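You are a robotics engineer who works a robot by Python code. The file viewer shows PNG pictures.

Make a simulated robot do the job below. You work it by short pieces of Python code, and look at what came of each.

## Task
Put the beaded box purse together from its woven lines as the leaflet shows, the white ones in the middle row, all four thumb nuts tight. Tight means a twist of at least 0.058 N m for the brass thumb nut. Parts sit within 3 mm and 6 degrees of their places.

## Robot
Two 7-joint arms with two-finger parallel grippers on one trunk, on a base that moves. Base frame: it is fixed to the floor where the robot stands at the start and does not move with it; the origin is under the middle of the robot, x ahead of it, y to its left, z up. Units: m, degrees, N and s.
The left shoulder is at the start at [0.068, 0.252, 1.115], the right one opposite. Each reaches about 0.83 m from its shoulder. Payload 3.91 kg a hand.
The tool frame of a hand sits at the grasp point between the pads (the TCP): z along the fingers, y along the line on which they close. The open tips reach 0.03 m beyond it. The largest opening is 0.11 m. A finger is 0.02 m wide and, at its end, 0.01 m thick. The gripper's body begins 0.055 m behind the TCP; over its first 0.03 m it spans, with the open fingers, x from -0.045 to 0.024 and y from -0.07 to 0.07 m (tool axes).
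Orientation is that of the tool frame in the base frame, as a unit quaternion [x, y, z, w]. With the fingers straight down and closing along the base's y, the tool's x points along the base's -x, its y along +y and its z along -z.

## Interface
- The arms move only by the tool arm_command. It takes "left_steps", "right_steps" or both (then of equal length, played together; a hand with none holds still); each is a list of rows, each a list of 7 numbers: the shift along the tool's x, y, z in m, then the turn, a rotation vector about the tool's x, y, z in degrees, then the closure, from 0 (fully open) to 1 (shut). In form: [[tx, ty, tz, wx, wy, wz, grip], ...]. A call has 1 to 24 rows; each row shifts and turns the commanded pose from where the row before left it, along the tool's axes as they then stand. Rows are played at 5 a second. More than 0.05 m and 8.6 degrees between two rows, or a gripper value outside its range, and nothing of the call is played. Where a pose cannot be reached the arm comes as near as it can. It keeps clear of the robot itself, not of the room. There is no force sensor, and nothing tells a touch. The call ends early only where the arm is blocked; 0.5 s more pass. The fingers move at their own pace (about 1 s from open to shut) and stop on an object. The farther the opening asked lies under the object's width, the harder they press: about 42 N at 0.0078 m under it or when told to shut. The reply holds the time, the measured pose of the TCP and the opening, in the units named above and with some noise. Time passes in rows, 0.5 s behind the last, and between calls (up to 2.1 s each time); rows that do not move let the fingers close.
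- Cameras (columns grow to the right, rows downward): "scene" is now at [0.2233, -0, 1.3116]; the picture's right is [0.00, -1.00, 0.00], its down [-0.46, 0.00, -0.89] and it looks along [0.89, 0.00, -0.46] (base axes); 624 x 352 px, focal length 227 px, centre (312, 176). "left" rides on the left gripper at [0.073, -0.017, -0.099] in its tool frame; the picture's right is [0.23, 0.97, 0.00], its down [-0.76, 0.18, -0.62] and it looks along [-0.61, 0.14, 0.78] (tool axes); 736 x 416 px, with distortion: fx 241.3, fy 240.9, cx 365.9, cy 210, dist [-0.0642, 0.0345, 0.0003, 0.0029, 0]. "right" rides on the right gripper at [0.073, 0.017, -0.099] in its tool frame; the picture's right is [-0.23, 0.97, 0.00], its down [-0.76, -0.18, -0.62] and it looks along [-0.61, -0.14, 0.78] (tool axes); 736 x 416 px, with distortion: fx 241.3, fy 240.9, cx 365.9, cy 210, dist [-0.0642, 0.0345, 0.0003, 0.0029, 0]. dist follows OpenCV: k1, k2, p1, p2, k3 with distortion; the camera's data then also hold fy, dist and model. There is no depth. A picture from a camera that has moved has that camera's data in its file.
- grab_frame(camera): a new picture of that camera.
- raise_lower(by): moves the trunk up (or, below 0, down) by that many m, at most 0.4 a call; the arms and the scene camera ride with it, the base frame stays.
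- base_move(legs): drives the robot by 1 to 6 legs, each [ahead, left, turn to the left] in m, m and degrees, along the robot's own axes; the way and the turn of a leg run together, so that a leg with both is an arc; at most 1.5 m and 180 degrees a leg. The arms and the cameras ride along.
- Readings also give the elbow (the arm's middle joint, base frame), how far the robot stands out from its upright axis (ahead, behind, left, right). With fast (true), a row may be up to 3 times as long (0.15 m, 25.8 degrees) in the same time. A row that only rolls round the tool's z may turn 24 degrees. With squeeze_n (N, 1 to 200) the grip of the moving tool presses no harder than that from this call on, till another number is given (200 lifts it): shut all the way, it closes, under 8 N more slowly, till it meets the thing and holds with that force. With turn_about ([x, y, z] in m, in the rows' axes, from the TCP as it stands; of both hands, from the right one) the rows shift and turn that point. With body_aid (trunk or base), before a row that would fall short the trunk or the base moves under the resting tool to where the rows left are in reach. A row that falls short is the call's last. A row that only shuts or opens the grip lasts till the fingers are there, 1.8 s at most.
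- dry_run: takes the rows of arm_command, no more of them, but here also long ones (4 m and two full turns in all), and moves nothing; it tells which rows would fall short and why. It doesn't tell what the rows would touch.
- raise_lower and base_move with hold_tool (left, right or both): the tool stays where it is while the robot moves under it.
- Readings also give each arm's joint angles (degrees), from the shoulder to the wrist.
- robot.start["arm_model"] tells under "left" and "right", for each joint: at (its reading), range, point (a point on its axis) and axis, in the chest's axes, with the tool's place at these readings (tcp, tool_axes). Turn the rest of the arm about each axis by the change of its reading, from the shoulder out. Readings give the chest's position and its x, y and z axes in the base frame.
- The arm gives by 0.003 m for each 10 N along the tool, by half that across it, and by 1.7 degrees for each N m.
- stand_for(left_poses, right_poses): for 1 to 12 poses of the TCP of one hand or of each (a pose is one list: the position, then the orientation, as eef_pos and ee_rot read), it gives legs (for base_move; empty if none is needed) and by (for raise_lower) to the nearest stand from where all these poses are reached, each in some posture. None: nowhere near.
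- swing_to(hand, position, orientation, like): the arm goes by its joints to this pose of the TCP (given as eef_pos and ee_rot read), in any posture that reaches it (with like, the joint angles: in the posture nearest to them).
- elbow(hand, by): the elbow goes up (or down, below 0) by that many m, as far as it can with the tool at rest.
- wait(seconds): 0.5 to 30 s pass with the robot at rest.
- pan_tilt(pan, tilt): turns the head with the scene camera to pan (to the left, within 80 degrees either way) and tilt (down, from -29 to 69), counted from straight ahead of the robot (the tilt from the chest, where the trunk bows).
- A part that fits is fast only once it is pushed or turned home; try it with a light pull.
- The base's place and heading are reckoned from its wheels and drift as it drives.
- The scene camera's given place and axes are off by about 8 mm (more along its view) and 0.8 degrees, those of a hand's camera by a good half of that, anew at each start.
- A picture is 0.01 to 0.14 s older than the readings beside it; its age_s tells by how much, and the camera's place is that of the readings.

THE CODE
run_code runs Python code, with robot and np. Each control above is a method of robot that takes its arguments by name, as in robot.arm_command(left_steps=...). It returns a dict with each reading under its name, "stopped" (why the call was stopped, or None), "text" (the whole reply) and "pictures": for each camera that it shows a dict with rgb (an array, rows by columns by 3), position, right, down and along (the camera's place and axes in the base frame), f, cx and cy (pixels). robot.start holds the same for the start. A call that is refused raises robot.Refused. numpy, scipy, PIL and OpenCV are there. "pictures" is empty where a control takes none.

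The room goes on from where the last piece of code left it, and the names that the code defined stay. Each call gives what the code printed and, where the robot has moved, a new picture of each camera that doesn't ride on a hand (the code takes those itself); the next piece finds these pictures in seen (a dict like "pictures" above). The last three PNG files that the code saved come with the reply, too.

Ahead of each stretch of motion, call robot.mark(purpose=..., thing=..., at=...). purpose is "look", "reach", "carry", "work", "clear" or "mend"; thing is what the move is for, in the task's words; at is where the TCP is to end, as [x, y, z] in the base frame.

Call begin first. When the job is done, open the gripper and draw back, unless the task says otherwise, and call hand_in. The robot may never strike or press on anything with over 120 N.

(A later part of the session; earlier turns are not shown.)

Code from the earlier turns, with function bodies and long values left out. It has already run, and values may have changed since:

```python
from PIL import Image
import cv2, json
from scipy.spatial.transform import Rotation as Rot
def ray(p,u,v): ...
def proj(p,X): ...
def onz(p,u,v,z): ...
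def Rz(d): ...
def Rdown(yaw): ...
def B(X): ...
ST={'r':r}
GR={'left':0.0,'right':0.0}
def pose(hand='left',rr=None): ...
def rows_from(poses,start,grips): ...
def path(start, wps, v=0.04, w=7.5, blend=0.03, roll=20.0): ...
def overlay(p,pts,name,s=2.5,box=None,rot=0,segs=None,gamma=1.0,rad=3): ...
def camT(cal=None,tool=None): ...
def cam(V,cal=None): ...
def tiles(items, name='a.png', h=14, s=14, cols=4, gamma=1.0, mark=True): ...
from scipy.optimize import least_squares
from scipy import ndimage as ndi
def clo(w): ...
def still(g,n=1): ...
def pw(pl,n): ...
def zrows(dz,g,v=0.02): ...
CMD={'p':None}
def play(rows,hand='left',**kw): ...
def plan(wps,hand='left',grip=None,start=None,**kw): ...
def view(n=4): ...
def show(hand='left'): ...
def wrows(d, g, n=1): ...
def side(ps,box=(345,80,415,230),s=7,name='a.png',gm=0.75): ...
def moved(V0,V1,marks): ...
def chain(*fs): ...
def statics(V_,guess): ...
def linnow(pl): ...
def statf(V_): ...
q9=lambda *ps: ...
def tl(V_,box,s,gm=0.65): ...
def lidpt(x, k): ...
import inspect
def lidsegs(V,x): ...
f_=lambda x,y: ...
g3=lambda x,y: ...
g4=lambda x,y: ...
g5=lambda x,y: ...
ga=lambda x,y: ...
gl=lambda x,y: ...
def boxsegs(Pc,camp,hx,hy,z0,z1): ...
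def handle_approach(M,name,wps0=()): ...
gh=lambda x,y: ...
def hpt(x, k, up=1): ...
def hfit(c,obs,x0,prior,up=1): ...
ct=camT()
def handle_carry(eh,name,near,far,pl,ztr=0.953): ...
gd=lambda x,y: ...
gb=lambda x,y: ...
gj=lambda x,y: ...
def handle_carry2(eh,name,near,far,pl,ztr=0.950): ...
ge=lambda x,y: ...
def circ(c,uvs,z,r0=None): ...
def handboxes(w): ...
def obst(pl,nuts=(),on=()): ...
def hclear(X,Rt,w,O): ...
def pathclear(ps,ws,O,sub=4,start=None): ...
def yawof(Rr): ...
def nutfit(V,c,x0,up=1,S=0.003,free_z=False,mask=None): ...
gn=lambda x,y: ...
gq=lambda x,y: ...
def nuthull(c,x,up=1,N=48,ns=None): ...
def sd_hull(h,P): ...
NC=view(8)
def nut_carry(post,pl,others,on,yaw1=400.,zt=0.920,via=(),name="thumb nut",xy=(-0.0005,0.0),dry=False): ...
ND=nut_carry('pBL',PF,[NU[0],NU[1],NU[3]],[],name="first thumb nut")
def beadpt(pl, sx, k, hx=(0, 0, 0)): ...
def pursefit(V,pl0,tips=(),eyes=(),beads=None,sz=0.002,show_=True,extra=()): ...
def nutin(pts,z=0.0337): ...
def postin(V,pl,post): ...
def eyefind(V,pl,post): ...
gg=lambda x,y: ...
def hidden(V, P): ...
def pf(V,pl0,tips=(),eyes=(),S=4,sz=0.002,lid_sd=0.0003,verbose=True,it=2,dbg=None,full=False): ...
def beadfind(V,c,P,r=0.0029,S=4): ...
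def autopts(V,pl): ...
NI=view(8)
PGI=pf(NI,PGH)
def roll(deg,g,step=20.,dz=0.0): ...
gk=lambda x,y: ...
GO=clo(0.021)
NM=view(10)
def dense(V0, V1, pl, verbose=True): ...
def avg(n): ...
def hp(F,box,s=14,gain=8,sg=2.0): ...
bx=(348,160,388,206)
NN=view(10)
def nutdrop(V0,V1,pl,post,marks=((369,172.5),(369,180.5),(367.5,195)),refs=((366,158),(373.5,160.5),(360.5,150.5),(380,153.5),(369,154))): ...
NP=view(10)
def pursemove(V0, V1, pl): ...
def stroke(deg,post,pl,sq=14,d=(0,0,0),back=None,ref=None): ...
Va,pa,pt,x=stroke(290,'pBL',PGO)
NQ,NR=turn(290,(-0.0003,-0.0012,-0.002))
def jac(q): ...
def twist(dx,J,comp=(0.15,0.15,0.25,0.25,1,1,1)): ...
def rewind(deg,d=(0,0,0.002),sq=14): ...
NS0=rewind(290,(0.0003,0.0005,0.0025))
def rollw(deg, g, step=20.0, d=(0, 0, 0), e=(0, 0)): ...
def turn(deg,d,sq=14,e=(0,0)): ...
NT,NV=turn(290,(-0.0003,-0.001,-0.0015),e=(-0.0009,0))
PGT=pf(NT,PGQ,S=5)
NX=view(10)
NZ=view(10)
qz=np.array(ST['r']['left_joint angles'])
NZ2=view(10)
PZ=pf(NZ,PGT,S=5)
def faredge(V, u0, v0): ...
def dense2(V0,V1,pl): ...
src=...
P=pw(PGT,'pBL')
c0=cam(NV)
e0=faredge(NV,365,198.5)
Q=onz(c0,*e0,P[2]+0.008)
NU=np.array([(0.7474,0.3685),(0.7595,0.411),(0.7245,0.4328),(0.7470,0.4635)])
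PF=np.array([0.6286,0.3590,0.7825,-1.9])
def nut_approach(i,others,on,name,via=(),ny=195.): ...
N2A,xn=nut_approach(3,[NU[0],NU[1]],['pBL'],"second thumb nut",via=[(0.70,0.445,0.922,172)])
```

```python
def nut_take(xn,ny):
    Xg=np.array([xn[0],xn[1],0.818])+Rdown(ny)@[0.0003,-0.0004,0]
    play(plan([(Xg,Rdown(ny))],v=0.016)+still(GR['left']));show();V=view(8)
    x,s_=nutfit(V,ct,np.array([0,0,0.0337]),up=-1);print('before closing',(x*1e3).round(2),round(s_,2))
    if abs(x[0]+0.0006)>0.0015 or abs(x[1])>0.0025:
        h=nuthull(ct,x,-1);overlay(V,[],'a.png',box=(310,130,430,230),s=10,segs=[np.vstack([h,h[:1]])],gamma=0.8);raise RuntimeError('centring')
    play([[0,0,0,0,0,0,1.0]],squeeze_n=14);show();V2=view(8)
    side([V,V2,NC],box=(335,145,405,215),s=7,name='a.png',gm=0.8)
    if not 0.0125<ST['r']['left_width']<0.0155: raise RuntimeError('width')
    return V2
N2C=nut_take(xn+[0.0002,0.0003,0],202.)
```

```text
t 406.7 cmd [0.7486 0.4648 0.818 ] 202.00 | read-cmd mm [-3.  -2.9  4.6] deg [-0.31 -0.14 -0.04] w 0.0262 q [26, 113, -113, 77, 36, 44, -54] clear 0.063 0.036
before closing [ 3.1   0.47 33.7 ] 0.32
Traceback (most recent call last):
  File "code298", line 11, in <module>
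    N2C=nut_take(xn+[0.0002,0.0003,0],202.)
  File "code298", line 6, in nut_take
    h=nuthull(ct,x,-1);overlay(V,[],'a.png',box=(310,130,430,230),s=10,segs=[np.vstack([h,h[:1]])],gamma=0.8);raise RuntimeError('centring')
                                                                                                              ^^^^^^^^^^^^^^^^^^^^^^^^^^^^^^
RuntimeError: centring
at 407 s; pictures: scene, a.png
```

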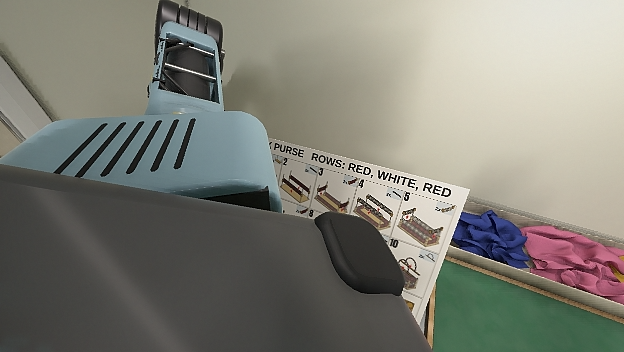

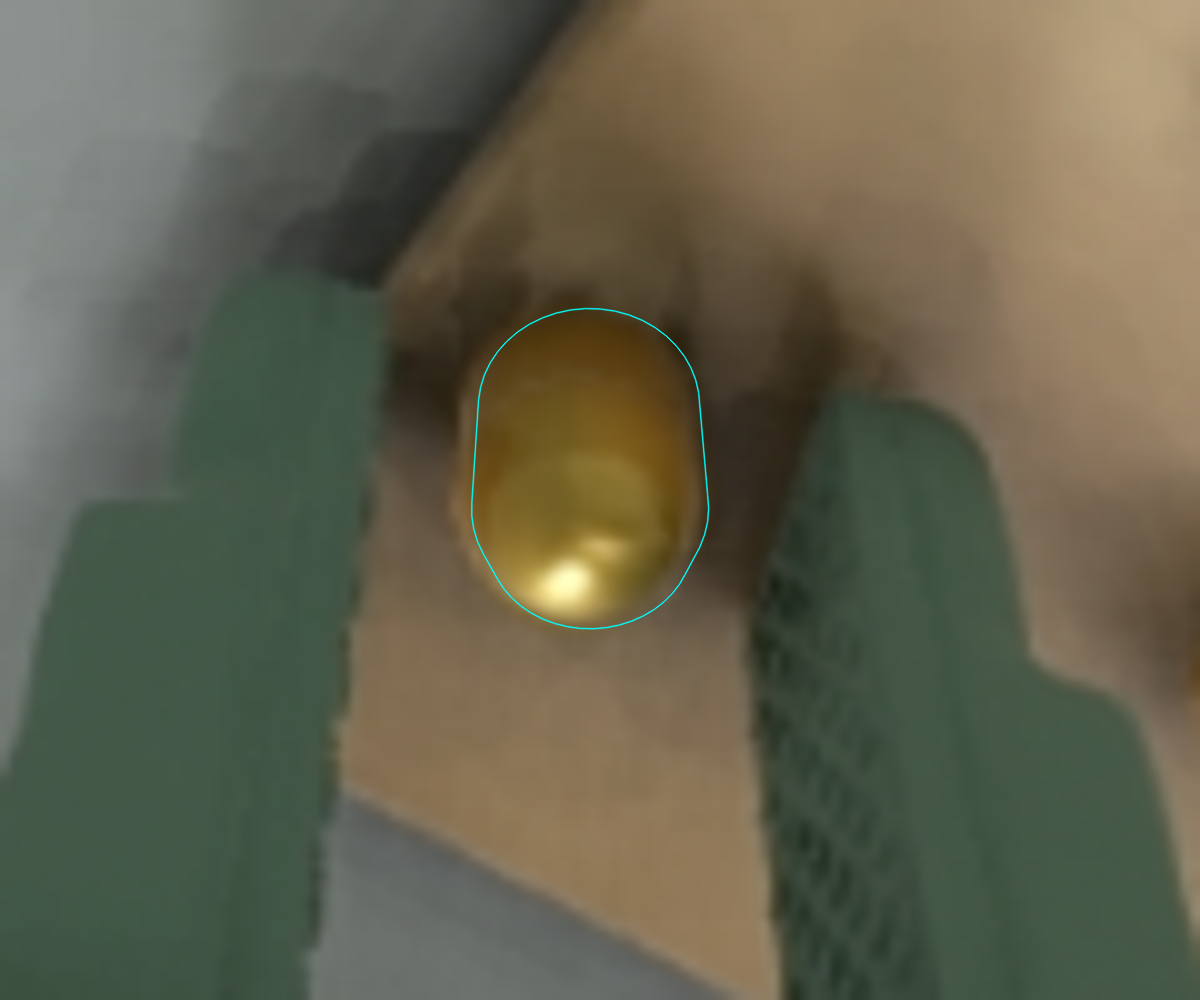

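```python
pg=onz(cam(N2A),280+631/6-0.5,70+583/6-0.5,0.7905);print('peg',pg.round(4),'nut',xn.round(4))
for yw in (202,217): print(yw,(Rdown(yw).T@(pg-xn)*1e3).round(1))
robot.mark(purpose="mend",thing="second thumb nut: fingertip off the peg",at=list(B([xn[0],xn[1],0.818])))
Xg=np.array([0.7490,0.4648,0.818])
rows=chain(lambda:wrows([0,0,0.0075],GR['left']),lambda:plan([(Xg+[0,0,0.0075],Rdown(217))],w=8),lambda:zrows(0.0075,GR['left'],0.004))+still(GR['left'])
play(rows);show();V=view(8)
x,s_=nutfit(V,ct,np.array([0,0,0.0337]),up=-1);print('before closing',(x*1e3).round(2),round(s_,2))
h=nuthull(ct,x,-1);overlay(V,[],'a.png',box=(310,130,430,230),s=10,segs=[np.vstack([h,h[:1]])],gamma=0.8)
```

```text
peg [0.7437 0.446  0.7905] nut [0.7483 0.464  0.7845]
202 [-11.   14.9  -6. ]
217 [-14.5  11.6  -6. ]
t 408.6 cmd [0.749  0.4648 0.818 ] 217.00 | read-cmd mm [-1.  -3.9  1.7] deg [ 0.1   0.06 -0.36] w 0.0257 q [22, 112, -111, 77, 38, 45, -40] clear 0.064 0.023
before closing [-0.31  0.39 33.7 ] 0.37
at 409 s; pictures: scene, a.png
```

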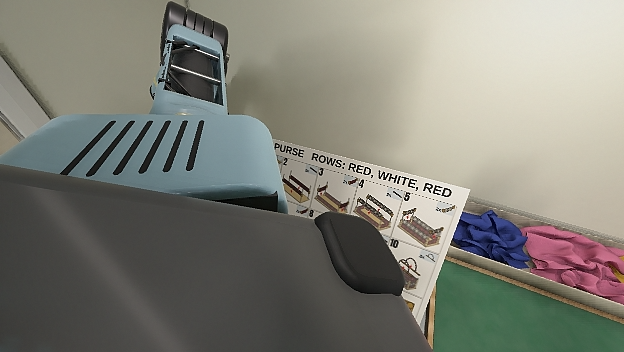

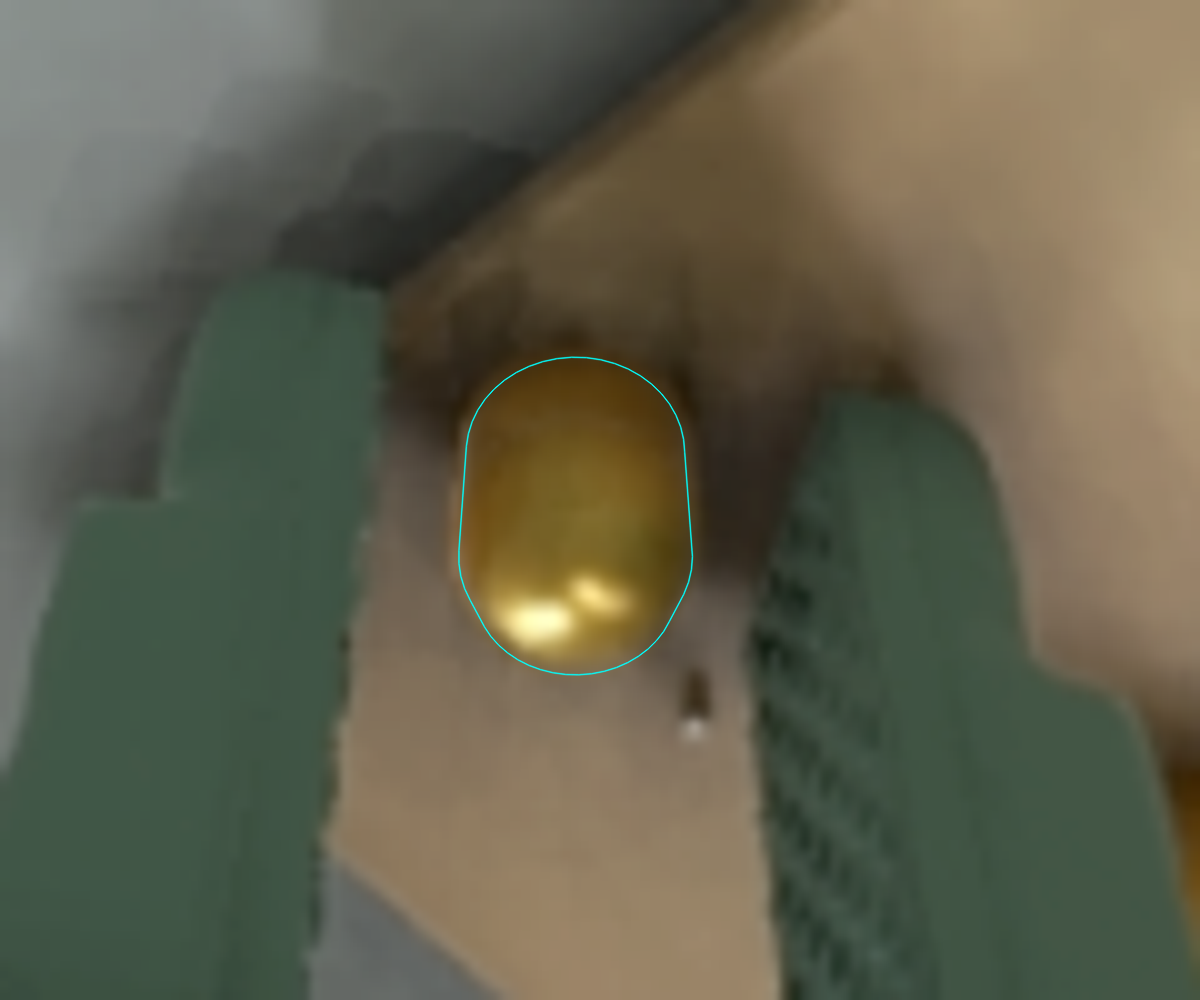

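```python
robot.mark(purpose="reach",thing="second thumb nut",at=list(B(CMD['p'][0])))
play([[0,0,0,0,0,0,1.0]],squeeze_n=14);show();N2C=view(8)
if not 0.0125<ST['r']['left_width']<0.0155: raise RuntimeError('width')
N2D=nut_carry('pFL',PF,[NU[0],NU[1]],['pBL'],yaw1=445.,zt=0.921,via=[(0.715,0.445,0.922),(0.66,0.440,0.930)],name="second thumb nut",xy=(0.0,0.0004))
P2=pf(N2D,PF,S=5,dbg='a.png');pt=postin(N2D,P2,'pFL')
tiles([(N2D,proj(cam(N2D),pw(P2,'pFL'))[0],'pFL'),(N2D,(368,181),'nut'),(N2C,(368,181),'at pick'),(ND,(368,181),'first nut')],'b.png',h=19,s=10,cols=4,gamma=0.8)
```

```text
t 409.8 cmd [0.749  0.4648 0.818 ] 217.00 | read-cmd mm [-1.  -3.9  1.5] deg [ 0.1   0.06 -0.36] w 0.0146 q [22, 112, -111, 77, 38, 45, -40] clear 0.064 0.023
31 rows, least clearance (6, 'wall8')
t 413.4 cmd [0.6829 0.4421 0.9267] 326.05 | read-cmd mm [-0.3 -2.7  1.8] deg [ 0.11 -0.01  0.02] w 0.0146 q [0, 124, -113, 96, 59, 59, 48] clear 0.086 0.073
t 416.9 cmd [0.5995 0.435  0.921 ] 85.00 | read-cmd mm [-2.5 -1.5  1.9] deg [ 0.   -0.   -0.26] w 0.0146 q [-13, 118, -116, 107, 74, 67, 145] clear 0.091 0.078
purse [ 0.6299  0.36    0.7826 -2.0979] sd [0.27 0.21 0.41 0.23] n 16 med res 0.32 out 0 extras [ 0.1 -0.  -0.3  0.3  0.1  0.6  1.5  0.5 -0.1]
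post tip in tool frame [-1.27 -1.03 54.92]
at 417 s; pictures: scene, a.png, b.png
```

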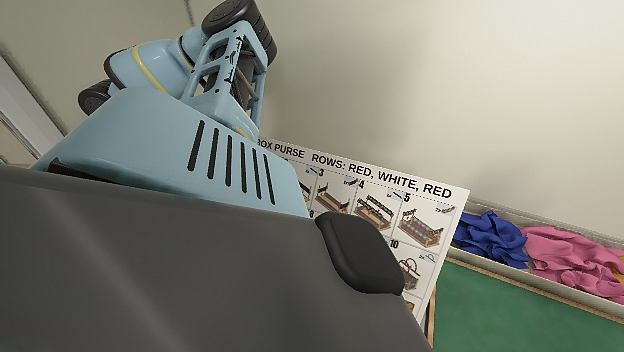

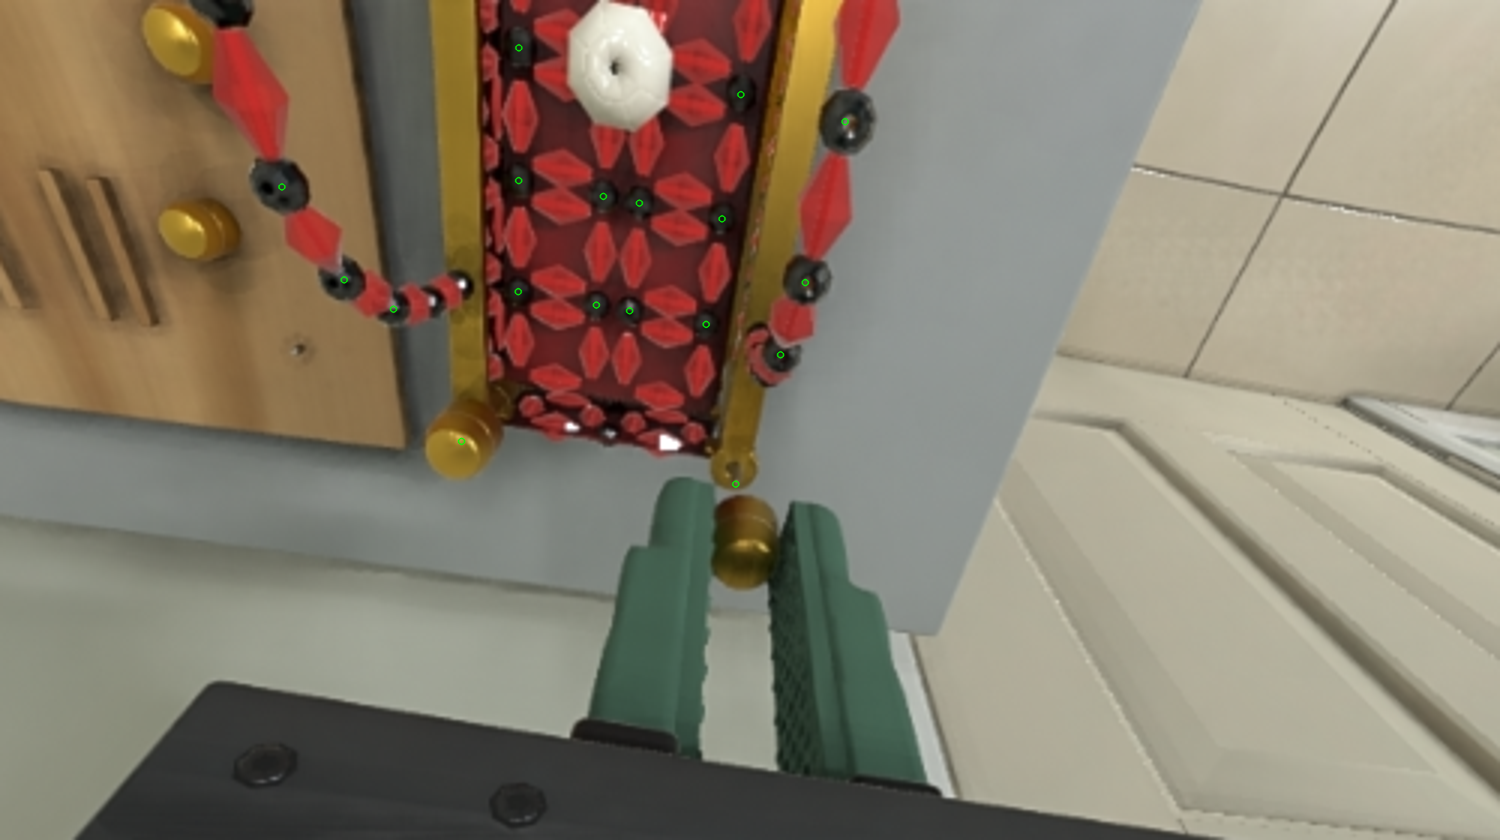

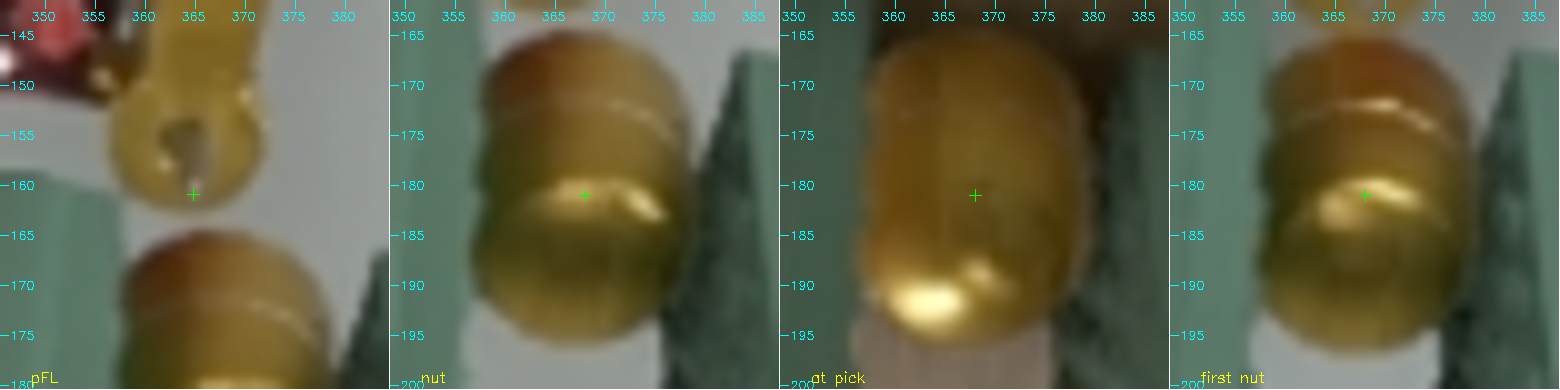

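```python
def nut_lower(V,pl,post,pt,nx,zc,bias=(0,0),press=0.0014):
    cor=pt[:2]+bias-np.array(nx)
    play([[float(cor[0]),float(cor[1]),0.005,0,0,0,1.0]]+zrows(pt[2]-0.0372-0.005,1.0,0.006)+still(1.0),squeeze_n=14);V1=view(8)
    p1=pf(V1,pl,S=4);pt=postin(V1,p1,post);cor=pt[:2]+bias-np.array(nx);print('left to correct',(cor*1e3).round(2))
    if np.abs(cor).max()>0.0025: raise RuntimeError('off')
    cor=cor*0.7
    play([[float(cor[0]),float(cor[1]),0.0015,0,0,0,1.0]]+zrows(pt[2]-zc+press-0.0015,1.0,0.0028)+still(1.0),squeeze_n=14);show();V2=view(10)
    p2=pf(V2,p1,S=4);postin(V2,p2,post);print('hand short by mm %.1f'%((p1[2]-p2[2])*1e3))
    moved(V,V2,[(369,172),(369,180.5),(367,193)]);side([V,V1,V2],box=(340,140,400,210),s=8,name='a.png',gm=0.7)
    return V2,p2
N2E,P2E=nut_lower(N2D,P2,'pFL',pt,(-0.0002,0.0003),0.0273,bias=(0.0004,0.0001))
```

```text
purse [ 0.63    0.3601  0.7821 -1.9847] sd [0.28 0.22 0.34 0.24] n 16 med res 0.32 out 0 extras [ 0.  -0.1 -0.1  0.3  0.2  0.7  1.6  0.4 -0.2]
post tip in tool frame [-0.62  0.2  37.65]
left to correct [-0.02  0.  ]
t 419.7 cmd [0.6008 0.4356 0.8915] 85.00 | read-cmd mm [-2.6 -1.5  2.5] deg [ 0.1  -0.06 -0.36] w 0.0146 q [-12, 116, -113, 107, 76, 64, 144] clear 0.090 0.077
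purse [ 0.6294  0.3597  0.7808 -1.8517] sd [0.3  0.23 0.33 0.25] n 17 med res 0.43 out 2 extras [-0.  -0.1 -0.   0.2  0.3  0.8  1.7  0.4 -0.3]
post tip in tool frame [-0.07  0.93 27.21]
hand short by mm 1.3
marks moved [[-0.25, 0.12], [0.12, 0.12], [0.12, 0.0]]
at 420 s; pictures: scene, a.png
```

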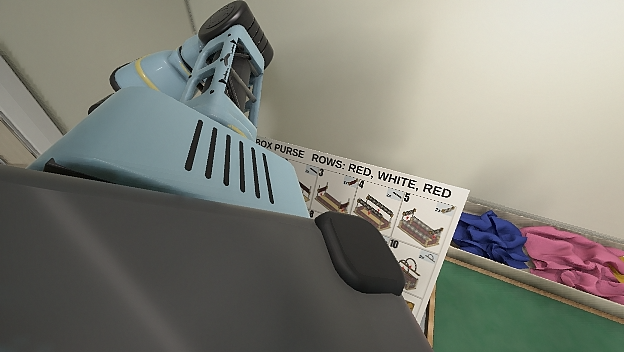

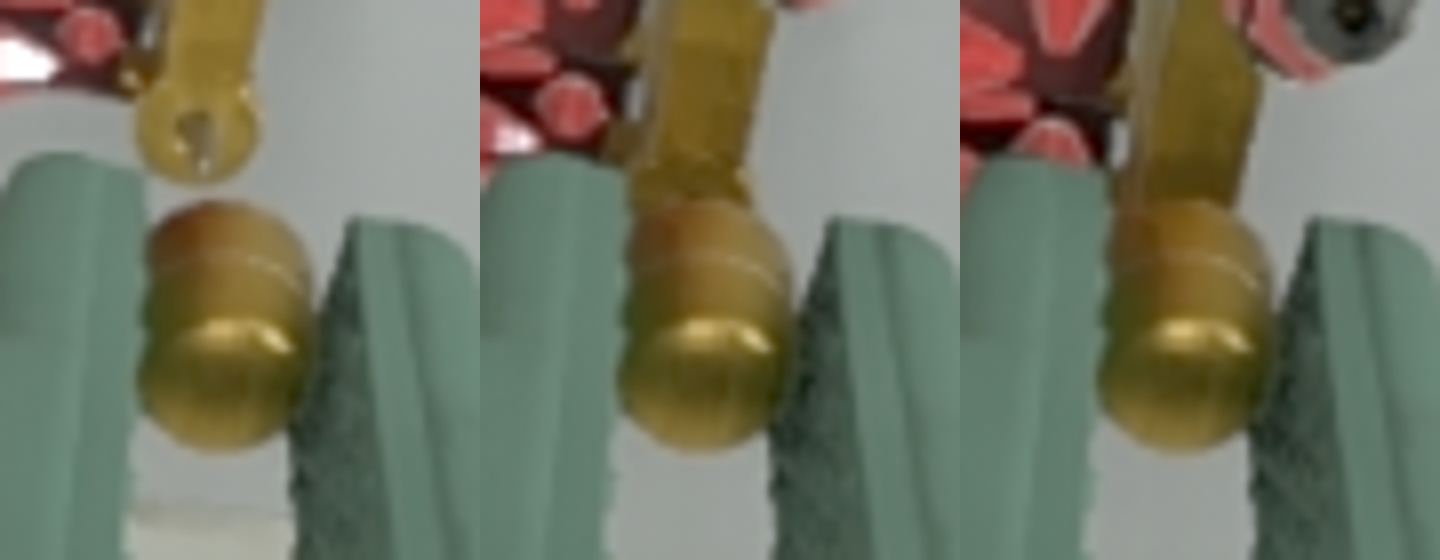

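```python
robot.mark(purpose="work",thing="second thumb nut, turned tight",at=list(B(CMD['p'][0])))
def turn(deg,d,sq=14,e=(0,0),close=True,pre=0.0):
    if close: play([[0,0,0,0,0,0,1.0]],squeeze_n=sq)
    V0_=view(6)
    rows=rollw(deg,1.0,21,d,e)+still(1.0);rows[0][2]+=pre
    dr=robot.dry_run(left_steps=rows)
    if 'every row is in reach' not in dr['text']: print(dr['text']);raise RuntimeError('reach')
    play(rows,squeeze_n=sq);show();Vb=view(10)
    play([[0,0,0,0,0,0,GO]],squeeze_n=sq);show();Vc=view(10);Vc['F']=np.mean([robot.grab_frame(camera='left')['pictures']['left']['rgb'].astype(np.float32) for _ in range(20)],0)
    return V0_,Vb,Vc
A1=turn(305,(0,0.0004,-0.001),close=False,pre=0.0008)
P2F=pf(A1[1],P2E,S=5,dbg='a.png');postin(A1[1],P2F,'pFL');dense(A1[1],A1[2],P2F)
side(list(A1),box=(340,140,400,210),s=8,name='b.png',gm=0.7)
```

```text
t 423.6 cmd [0.6008 0.436  0.8897] 140.00 | read-cmd mm [-1.3 -2.8  2.3] deg [-0.24 -0.09 -0.57] w 0.0138 q [32, 131, -127, 107, 43, 38, -142] clear 0.092 0.073
t 424.2 cmd [0.6008 0.436  0.8897] 140.00 | read-cmd mm [-1.4 -2.4  1.7] deg [-0.24 -0.09 -0.41] w 0.0204 q [32, 131, -127, 106, 43, 38, -142] clear 0.090 0.072
purse [ 0.6293  0.3604  0.7824 -1.8392] sd [0.24 0.25 0.18 0.16] n 23 med res 0.65 out 6 extras [0.3 0.2 0.8 0.3 0.1 0.9 1.3 0.1 0.3]
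post tip in tool frame [-1.14  0.33 23.84]
all hand moved mm [0.14 0.75 0.43] deg [0.232 0.306 0.128] sd yaw 0.008 n 141 med px 0.13
purse hand moved mm [-0.19  0.91 -0.06] deg [-0.039 -0.069  0.187] sd yaw 0.011 n 126 med px 0.09
at 424 s; pictures: scene, a.png, b.png
```

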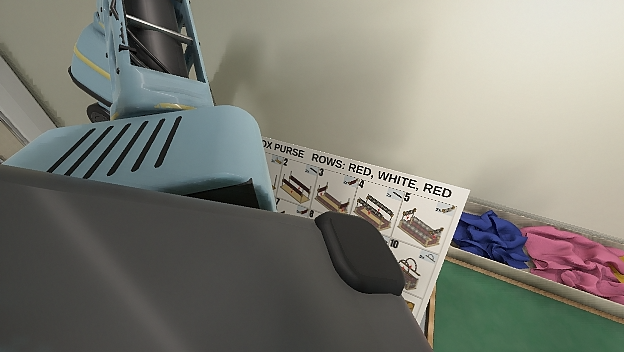

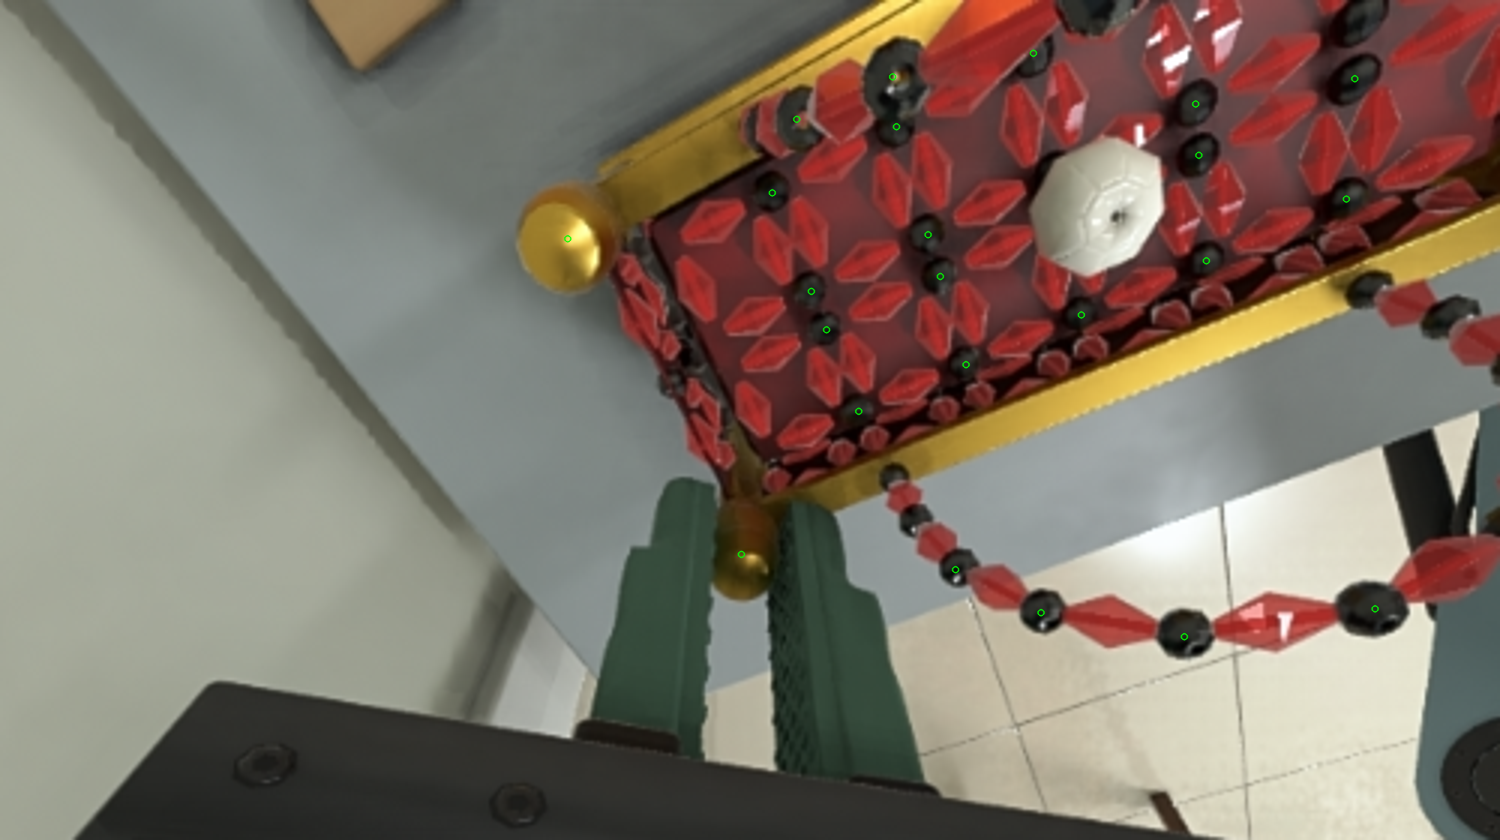

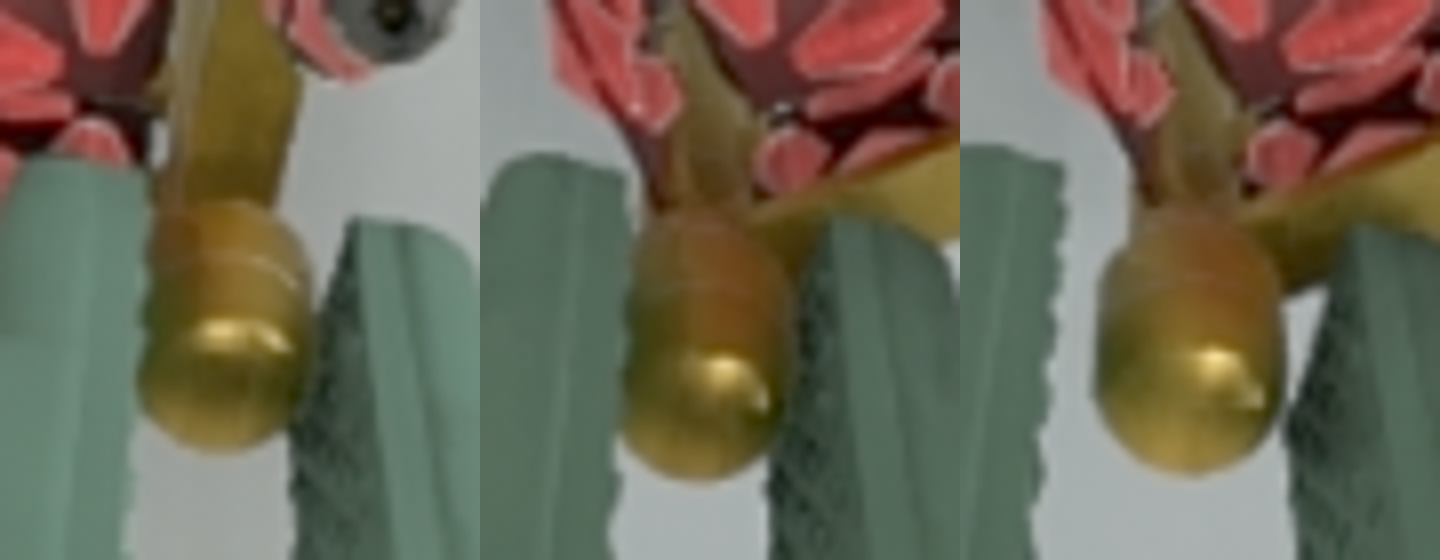

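```python
B0=rewind(305,(0,0,0.003));show()
pb=pf(B0,P2F,S=5);pt=postin(B0,pb,'pFL')
def height(V0,V1,pl,post,label=''):
    # height of the nut in V1 over that in V0 (mm), both seen from about the same place
    P=pw(pl,post);c0=cam(V0);uv=proj(c0,P+[0,0,0.0088]-V0['tool'][1]@[0.0059,0,0])[0]
    e0=faredge(V0,uv[0],uv[1]);e0=faredge(V0,e0[0],e0[1]);Q=onz(c0,*e0,P[2]+0.008)
    c1,x=dense2(V0,V1,pl);g_=proj(c1,Q)[0];e=faredge(V1,g_[0],g_[1]);dv=(proj(c1,Q+[0,0,0.001])[0]-g_)[1];h=(e[1]-g_[1])/dv
    print(label,'nut height change mm %.2f'%h,'du %.2f'%(e[0]-g_[0]),'edge',np.round(e0,1),np.round(e,1),'hand',x.round(2));return h
height(B0,A1[0],pb,'pFL','(start minus now)')
side([A1[0],B0],box=(335,140,405,210),s=10,name='b.png',gm=0.7)
```

```text
t 427.5 cmd [0.6008 0.436  0.8927] 85.00 | read-cmd mm [-2.1 -3.2  0.1] deg [ 0.16  0.03 -0.26] w 0.0208 q [-13, 116, -112, 107, 76, 63, 145] clear 0.092 0.079
purse [ 0.6292  0.3605  0.7837 -1.9381] sd [0.29 0.21 0.31 0.25] n 17 med res 0.38 out 2 extras [-0.  -0.1 -0.1  0.2  0.1  0.7  1.6  0.5 -0.3]
post tip in tool frame [-0.54  1.08 25.57]
(start minus now) nut height change mm 0.57 du 0.04 edge [367.2 198.1] [367.2 196.2] hand [-0.16  0.5   1.82  0.04 -0.08 -0.09]
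at 428 s; pictures: scene, b.png
```

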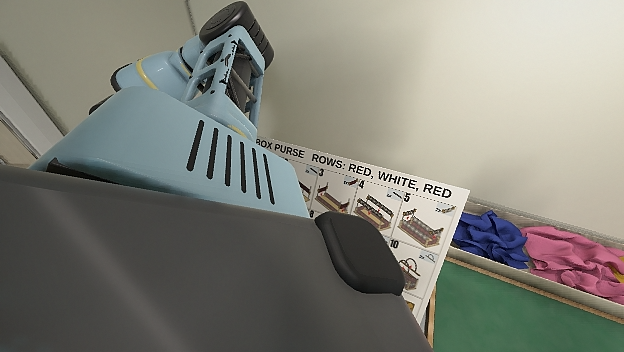

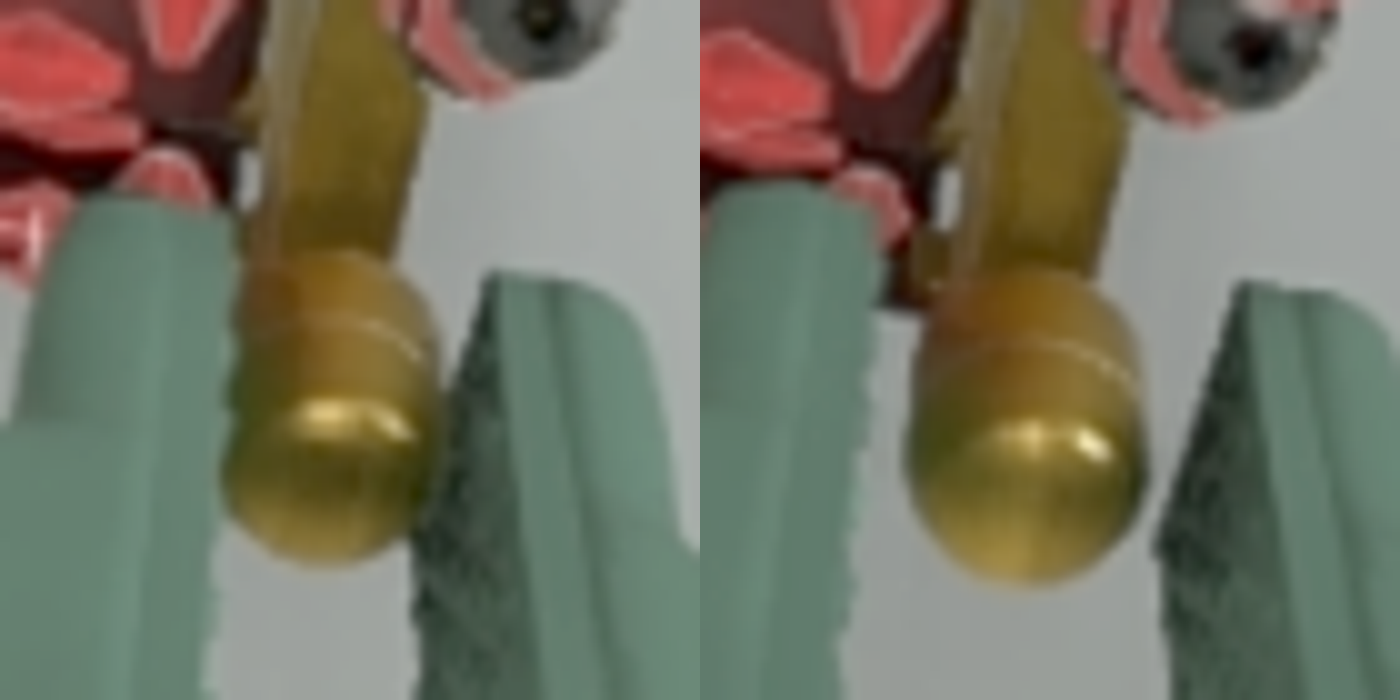

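```python
A2=turn(305,(0,0.0004,-0.001),e=(-0.0002,0))
P2G=pf(A2[1],P2F,S=5);postin(A2[1],P2G,'pFL')
height(A1[2],A2[2],P2F,'pFL','stroke 2 (end views)')
B1=rewind(305,(0,0,0.002));show()
pb1=pf(B1,P2G,S=5);pt=postin(B1,pb1,'pFL')
height(B0,B1,pb,'pFL','stroke 2 (start views)')
side([A2[1],B0,B1],box=(340,140,400,210),s=8,name='b.png',gm=0.7)
```

```text
t 432.1 cmd [0.601  0.4364 0.8917] 140.00 | read-cmd mm [-2.1 -3.6  0.6] deg [ 0.23 -0.03 -0.51] w 0.014 q [30, 131, -127, 107, 44, 38, -142] clear 0.092 0.073
t 432.7 cmd [0.601  0.4364 0.8917] 140.00 | read-cmd mm [-2.5 -3.7  0.2] deg [ 0.24  0.09 -0.25] w 0.021 q [30, 131, -127, 107, 44, 38, -142] clear 0.093 0.073
purse [ 0.6296  0.3607  0.7841 -1.9542] sd [0.33 0.27 0.19 0.17] n 23 med res 1.01 out 6 extras [ 0.2  0.1  0.6  0.7  0.1  0.7  1.  -0.2  0. ]
post tip in tool frame [-0.8   0.25 24.09]
stroke 2 (end views) nut height change mm -2.48 du 0.68 edge [378.8 196.6] [377.1 194.5] hand [-0.01 -1.62  0.54  0.61  0.23  0.24]
t 435.9 cmd [0.601  0.4364 0.8937] 85.00 | read-cmd mm [-2.6 -1.9 -0.2] deg [ 0.25 -0.03 -0.1 ] w 0.021 q [-13, 116, -113, 107, 77, 64, 144] clear 0.091 0.078
purse [ 0.6293  0.3601  0.7835 -2.0211] sd [0.28 0.22 0.31 0.24] n 17 med res 0.42 out 2 extras [ 0.  -0.   0.1  0.2  0.2  0.7  1.6  0.3 -0.3]
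post tip in tool frame [ 0.33  0.99 26.75]
stroke 2 (start views) nut height change mm -0.17 du -0.02 edge [367.2 198.1] [367.6 195.5] hand [0.13 1.02 1.08 0.14 0.12 0.12]
at 436 s; pictures: scene, b.png
```

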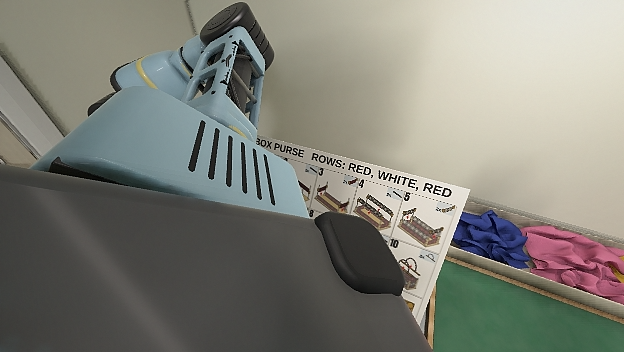

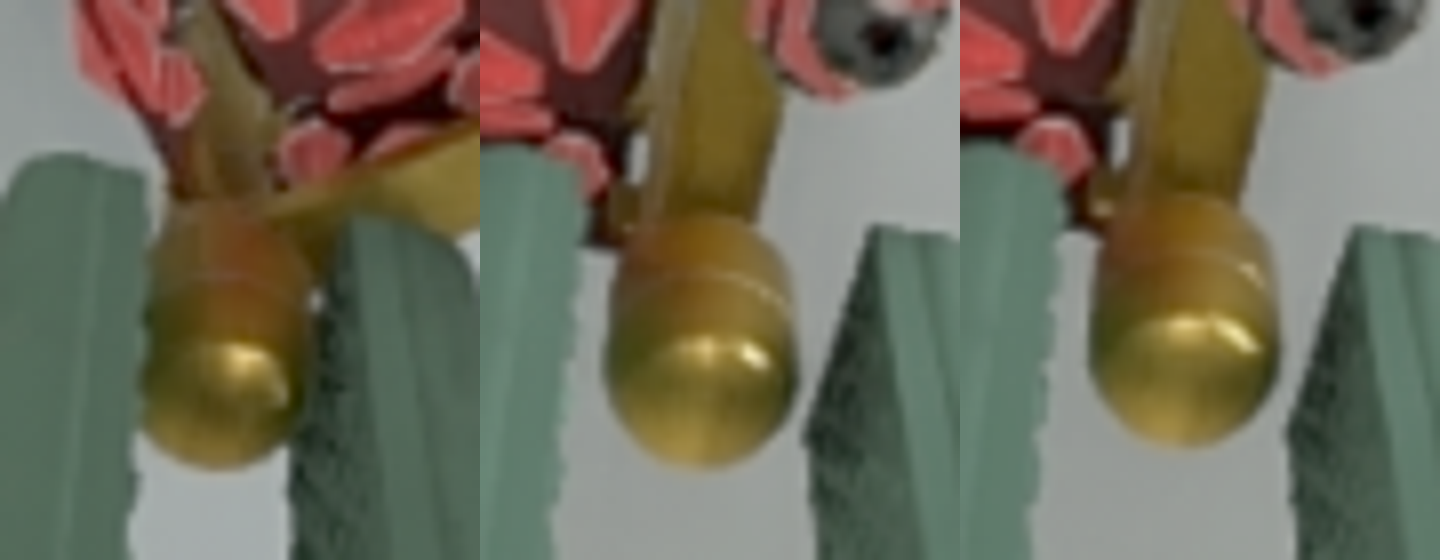

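```python
def faredge(V,u0,v0,R=6):
    F=V.get('F',V['rgb'].astype(np.float32));g=F[...,2]-0.6*F[...,0]
    for it in range(2):
        vs=np.arange(v0-R,v0+R,0.05);out=[]
        for u in np.arange(u0-4.5,u0+4.6,1.0):
            p_=ndi.map_coordinates(g,[vs,u+0*vs],order=1);d=ndi.gaussian_filter1d(p_,12,order=1);k=np.argmax(d[30:-30])+30
            lo,hi=p_[max(k-45,0):k-25].mean(),p_[k+25:k+45].mean();j=np.argmax(p_[k-25:k+25]>(lo+hi)/2)+k-25;out.append((u,vs[j]))
        out=np.array(out);r=9.3
        s=least_squares(lambda y:y[1]-(out[:,0]-y[0])**2/(2*r)-out[:,1],[u0,np.median(out[:,1])],loss='soft_l1',f_scale=0.2);u0,v0=s.x;R=4
    return u0,v0
for nm,Vx in (('1',NM),('2',NP),('3',NR),('5',NZ2)): height(NV,Vx,PGT,'pBL','first nut, after stroke '+nm)
height(A1[2],A2[2],P2F,'pFL','stroke 2 (end views)');height(A1[1],A2[1],P2F,'pFL','stroke 2 (end views, gripped)')
height(B0,A1[0],pb,'pFL','start');height(B0,B1,pb,'pFL','stroke 2 (start views)');height(B0,A2[0],pb,'pFL','same state, gripped')
height(Va,NS0,pa,'pBL','first nut stroke 3 (start views)');height(NI,NN,PGI,'pBL','first nut stroke 1')
```

```text
first nut, after stroke 1 nut height change mm 0.96 du 0.22 edge [365.  198.9] [366.1 200.7] hand [ 0.27  0.7  -0.71 -0.23 -0.17  0.82]
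first nut, after stroke 2 nut height change mm 0.60 du 0.02 edge [365.  198.9] [367.4 197. ] hand [-0.83  1.78  0.81 -0.04 -0.17  0.06]
first nut, after stroke 3 nut height change mm 0.06 du -0.07 edge [365.  198.9] [365.2 198.7] hand [-0.89  0.46 -0.91 -0.09 -0.29 -0.25]
first nut, after stroke 5 nut height change mm 0.16 du 0.19 edge [365.  198.9] [364.  196.7] hand [-1.82 -0.15  0.04  0.08 -0.06  0.34]
stroke 2 (end views) nut height change mm -0.07 du -0.04 edge [368.3 199. ] [366.  199.1] hand [-0.01 -1.62  0.54  0.61  0.23  0.24]
stroke 2 (end views, gripped) nut height change mm -0.36 du 0.12 edge [366.9 199.8] [367.  198.4] hand [-0.21 -0.03  0.76  0.46 -0.03  0.28]
start nut height change mm 0.51 du -0.00 edge [367.3 198.2] [367.3 196.2] hand [-0.16  0.5   1.82  0.04 -0.08 -0.09]
stroke 2 (start views) nut height change mm -0.18 du -0.04 edge [367.3 198.2] [367.7 195.5] hand [0.13 1.02 1.08 0.14 0.12 0.12]
same state, gripped nut height change mm 0.12 du -0.07 edge [367.3 198.2] [367.  198.2] hand [-0.11 -0.1   0.14  0.08  0.1   0.02]
first nut stroke 3 (start views) nut height change mm -0.13 du 0.19 edge [366.4 198.7] [365.7 197.2] hand [-0.66 -0.8   2.58 -0.03 -0.27 -0.5 ]
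first nut stroke 1 nut height change mm -0.35 du 0.23 edge [367.4 197.1] [368.1 197.9] hand [-0.12 -0.65 -0.46  0.13 -0.13  0.06]
at 436 s; pictures: none, as the robot has not moved
```

```python
def slipcheck(post,pl,deg=30,press=0.0028,sq=14):
    play([[0,0,press,0,0,0,1.0]]+still(1.0),squeeze_n=sq);show();Va_=view(12);za=pose()[0][2]
    play(rollw(deg,1.0,12)+still(1.0),squeeze_n=sq);show();Vb_=view(12);zb=pose()[0][2]
    pa_=pf(Va_,pl,S=5,verbose=False);pb_=pf(Vb_,pa_,S=4,verbose=False);ta=postin(Va_,pa_,post);tb=postin(Vb_,pb_,post)
    ea=faredge(Va_,367,197);eb=faredge(Vb_,367,197)
    print('hand sank: readings %.1f mm, pictures %.1f mm; nut edge in hand'%((za-zb)*1e3,(ta[2]-tb[2])*1e3),np.round(ea,1),np.round(eb,1))
    return Va_,Vb_,pb_
play([[0,0,0,0,0,0,1.0]],squeeze_n=14);V3a=view(6)
rows=rollw(280,1.0,21,(0,0.0004,-0.0003))
play(rows,squeeze_n=14);show();V3b_=view(8);print(faredge(V3a,367,197),faredge(V3b_,367,197))
Sa,Sb,P2H=slipcheck('pFL',P2G)
side([V3a,V3b_,Sa,Sb],box=(340,140,400,210),s=6.5,name='b.png',gm=0.7)
```

```text
t 440.4 cmd [0.601  0.4368 0.8934] 165.00 | read-cmd mm [-2.8 -3.   0.2] deg [ 0.33  0.15 -0.56] w 0.0142 q [24, 128, -126, 107, 52, 42, -123] clear 0.092 0.071
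(np.float64(367.539607499183), np.float64(195.51869153531533)) (np.float64(367.4544003807422), np.float64(195.7602302320121))
t 440.8 cmd [0.601  0.4368 0.8906] 165.00 | read-cmd mm [-2.8 -3.   2.9] deg [ 0.33  0.15 -0.45] w 0.0142 q [24, 128, -126, 107, 52, 42, -123] clear 0.092 0.071
t 442.1 cmd [0.601  0.4368 0.8906] 135.00 | read-cmd mm [-2.5 -2.5  2.7] deg [ 0.15  0.21 -0.34] w 0.0142 q [30, 130, -127, 107, 45, 38, -147] clear 0.091 0.073
post tip in tool frame [ 0.43  0.08 25.61]
post tip in tool frame [-0.16  0.91 25.7 ]
hand sank: readings 0.2 mm, pictures -0.1 mm; nut edge in hand [367.3 195.8] [367.4 196.1]
at 442 s; pictures: scene, b.png
```

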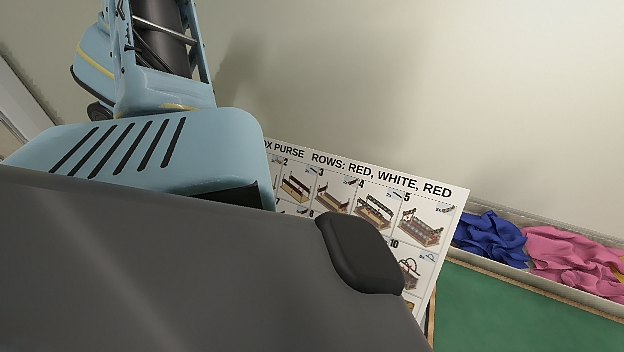

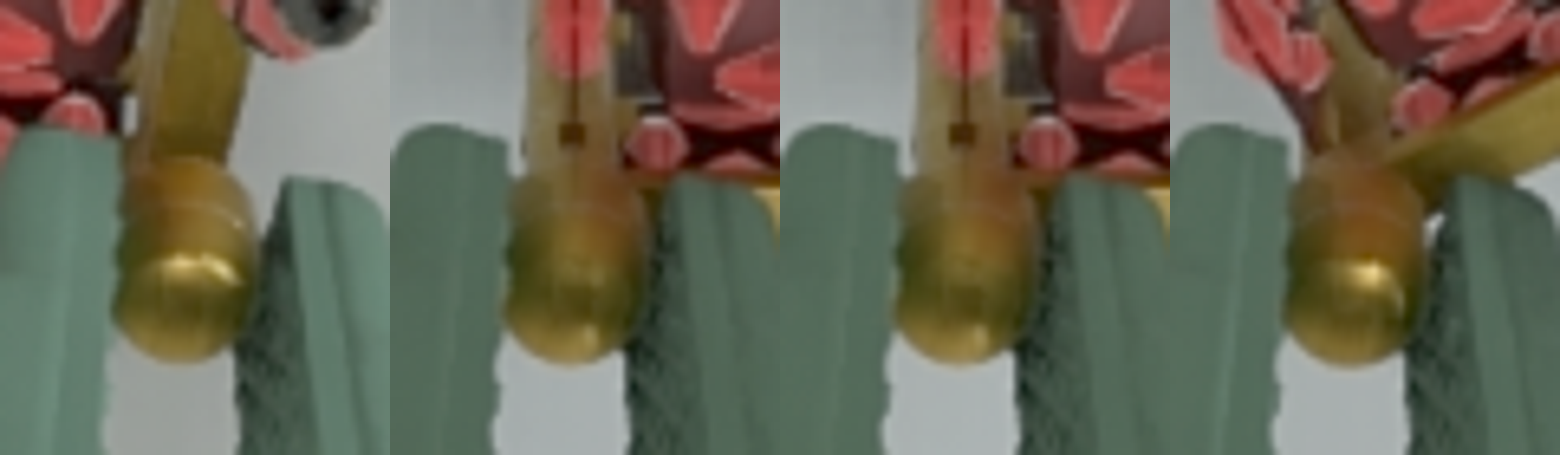

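```python
def dense2(V0,V1,pl):
    # camera of V1 in V0's frame; a turn between the views is taken out first
    c0,c1=cam(V0),cam(V1);V_=dict(V1)
    if abs(yawof(V0['tool'][1])-yawof(V1['tool'][1]))>1:
        vv,uu=np.mgrid[:416,:736];pts=cv2.undistortPoints(np.stack([uu,vv],-1).reshape(-1,1,2).astype(np.float32),np.array([[c0['f'],0,c0['cx']],[0,c0['fy'],c0['cy']],[0,0,1]]),np.array(c0['dist'])).reshape(-1,2)
        d=pts[:,:1]*c0['right']+pts[:,1:]*c0['down']+c0['along'];t=(pl[2]+0.068-c0['position'][2])/np.minimum(d[:,2],-1e-3)
        uv=proj(c1,c0['position']+d*t[:,None]).astype(np.float32).reshape(416,736,2);warp=cv2.remap(V1['rgb'],uv[...,0],uv[...,1],cv2.INTER_CUBIC)
    else: uv=None;warp=V1['rgb']
    g0=cv2.cvtColor(V0['rgb'],cv2.COLOR_RGB2GRAY);g1=cv2.cvtColor(warp,cv2.COLOR_RGB2GRAY)
    m=np.zeros_like(g0);vv,uu=np.mgrid[:416,:736];m[(vv<205+(uu-190)*0.13)&(vv>12)&(uu>12)&(uu<724)&~((uu>290)&(uu<455)&(vv>148))]=255
    p0=cv2.goodFeaturesToTrack(g0,400,0.008,4,mask=m);p1,st,er=cv2.calcOpticalFlowPyrLK(g0,g1,p0,None,winSize=(9,9),maxLevel=2,criteria=(3,50,0.001))
    p0=p0[st[:,0]==1,0];p1=p1[st[:,0]==1,0];P=[];U=[];Rp=Rz(pl[3])
    if uv is not None: p1=np.stack([ndi.map_coordinates(uv[...,i],p1.T[::-1],order=1) for i in (0,1)],1)
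    arch=np.array([beadpt(pl,sx,k)*(1-f_)+beadpt(pl,sx,k+1)*f_ for sx in (1,-1) for k in range(10) for f_ in (0,.33,.66)])
    for a,b in zip(p0,p1):
        o,d=ray(c0,*a);d=d/np.linalg.norm(d)
        if d[2]>-0.2 or np.linalg.norm(np.cross(arch-o,d),axis=1).min()<0.007 or np.linalg.norm(np.cross(pw(pl,[0,0,0.087])-o,d))<0.013: continue
        ol,dl=Rp.T@(o-pl[:3]),Rp.T@d
        lo,hi=(np.array([-0.035,-0.078,0])-ol)/dl,(np.array([0.035,0.078,0.072])-ol)/dl;t0,t1=np.minimum(lo,hi).max(),np.maximum(lo,hi).min()
        if t0>=t1: continue
        h=ol+dl*t0
        if h[2]>0.0719 and abs(h[0])<0.029 and abs(h[1])<0.072:
            t0=min((0.0685-ol[2])/dl[2],((0.029*np.sign(dl[0]))-ol[0])/dl[0],((0.072*np.sign(dl[1]))-ol[1])/dl[1])
        P.append(o+d*t0);U.append(b)
    P=np.array(P);U=np.array(U);X1,R1=V1['tool']
    mk=lambda x:camT(None,(X1+x[:3]*1e-3,Rot.from_rotvec(x[3:],degrees=True).as_matrix()@R1))
    s=least_squares(lambda x:np.r_[(proj(mk(x),P)-U).ravel()/0.1,x[3:5]/1.0],np.zeros(6),loss='cauchy')
    return mk(s.x),s.x
height(A1[1],A2[1],P2F,'pFL','stroke 2');height(A2[1],Sb,P2G,'pFL','stroke 3');height(A1[1],Sb,P2F,'pFL','strokes 2+3');height(A1[2],A2[2],P2F,'pFL','stroke 2 open')
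height(B0,B1,pb,'pFL','stroke 2 (start views)');height(B0,A1[0],pb,'pFL','start')
for nm,Vx in (('1',NM),('2',NP),('3',NR),('5',NZ2)): height(NV,Vx,PGT,'pBL','first nut, after stroke '+nm)
height(Va,NS0,pa,'pBL','first nut stroke 3 (start views)');height(NI,NN,PGI,'pBL','first nut stroke 1')
```

```text
stroke 2 nut height change mm -0.37 du 0.16 edge [366.9 199.8] [367.  198.4] hand [-0.47 -0.5  -1.3   0.44 -0.16  0.28]
stroke 3 nut height change mm -0.23 du -1.05 edge [367.  198.4] [367.4 196.1] hand [-0.84  0.53  1.72 -0.19 -0.37  0.36]
strokes 2+3 nut height change mm -0.39 du -0.61 edge [366.9 199.8] [367.3 196.1] hand [-1.29 -0.41  0.89  0.73 -0.56  0.59]
stroke 2 open nut height change mm -0.23 du 0.07 edge [368.3 199. ] [366.  199.2] hand [-0.21 -2.09 -1.64  0.54  0.25  0.26]
stroke 2 (start views) nut height change mm -0.19 du -0.02 edge [367.3 198.2] [367.7 195.5] hand [-0.08  0.6   0.02  0.11  0.05  0.12]
start nut height change mm 0.66 du -0.13 edge [367.3 198.2] [367.2 196.2] hand [-0.06  0.95  3.13 -0.01  0.05 -0.1 ]
first nut, after stroke 1 nut height change mm 1.04 du 0.24 edge [365.  198.9] [366.1 200.7] hand [-0.45  0.82 -0.94 -0.32 -0.27  0.89]
first nut, after stroke 2 nut height change mm 0.60 du 0.04 edge [365.  198.9] [367.4 197. ] hand [-0.32  0.54 -0.32 -0.1  -0.25  0.06]
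first nut, after stroke 3 nut height change mm 0.09 du -0.15 edge [365.  198.9] [365.2 198.7] hand [-0.07  0.49 -0.02 -0.18 -0.38 -0.23]
first nut, after stroke 5 nut height change mm 0.21 du 0.17 edge [365.  198.9] [364.  196.7] hand [-1.85 -1.13  0.07  0.07 -0.11  0.33]
first nut stroke 3 (start views) nut height change mm -0.04 du 0.34 edge [366.4 198.7] [365.7 197.2] hand [-0.75  0.1   2.   -0.25 -0.26 -0.43]
first nut stroke 1 nut height change mm -0.42 du 0.24 edge [367.4 197.1] [368.1 197.9] hand [-0.18 -0.68 -0.68  0.14 -0.19  0.06]
at 442 s; pictures: none, as the robot has not moved
```

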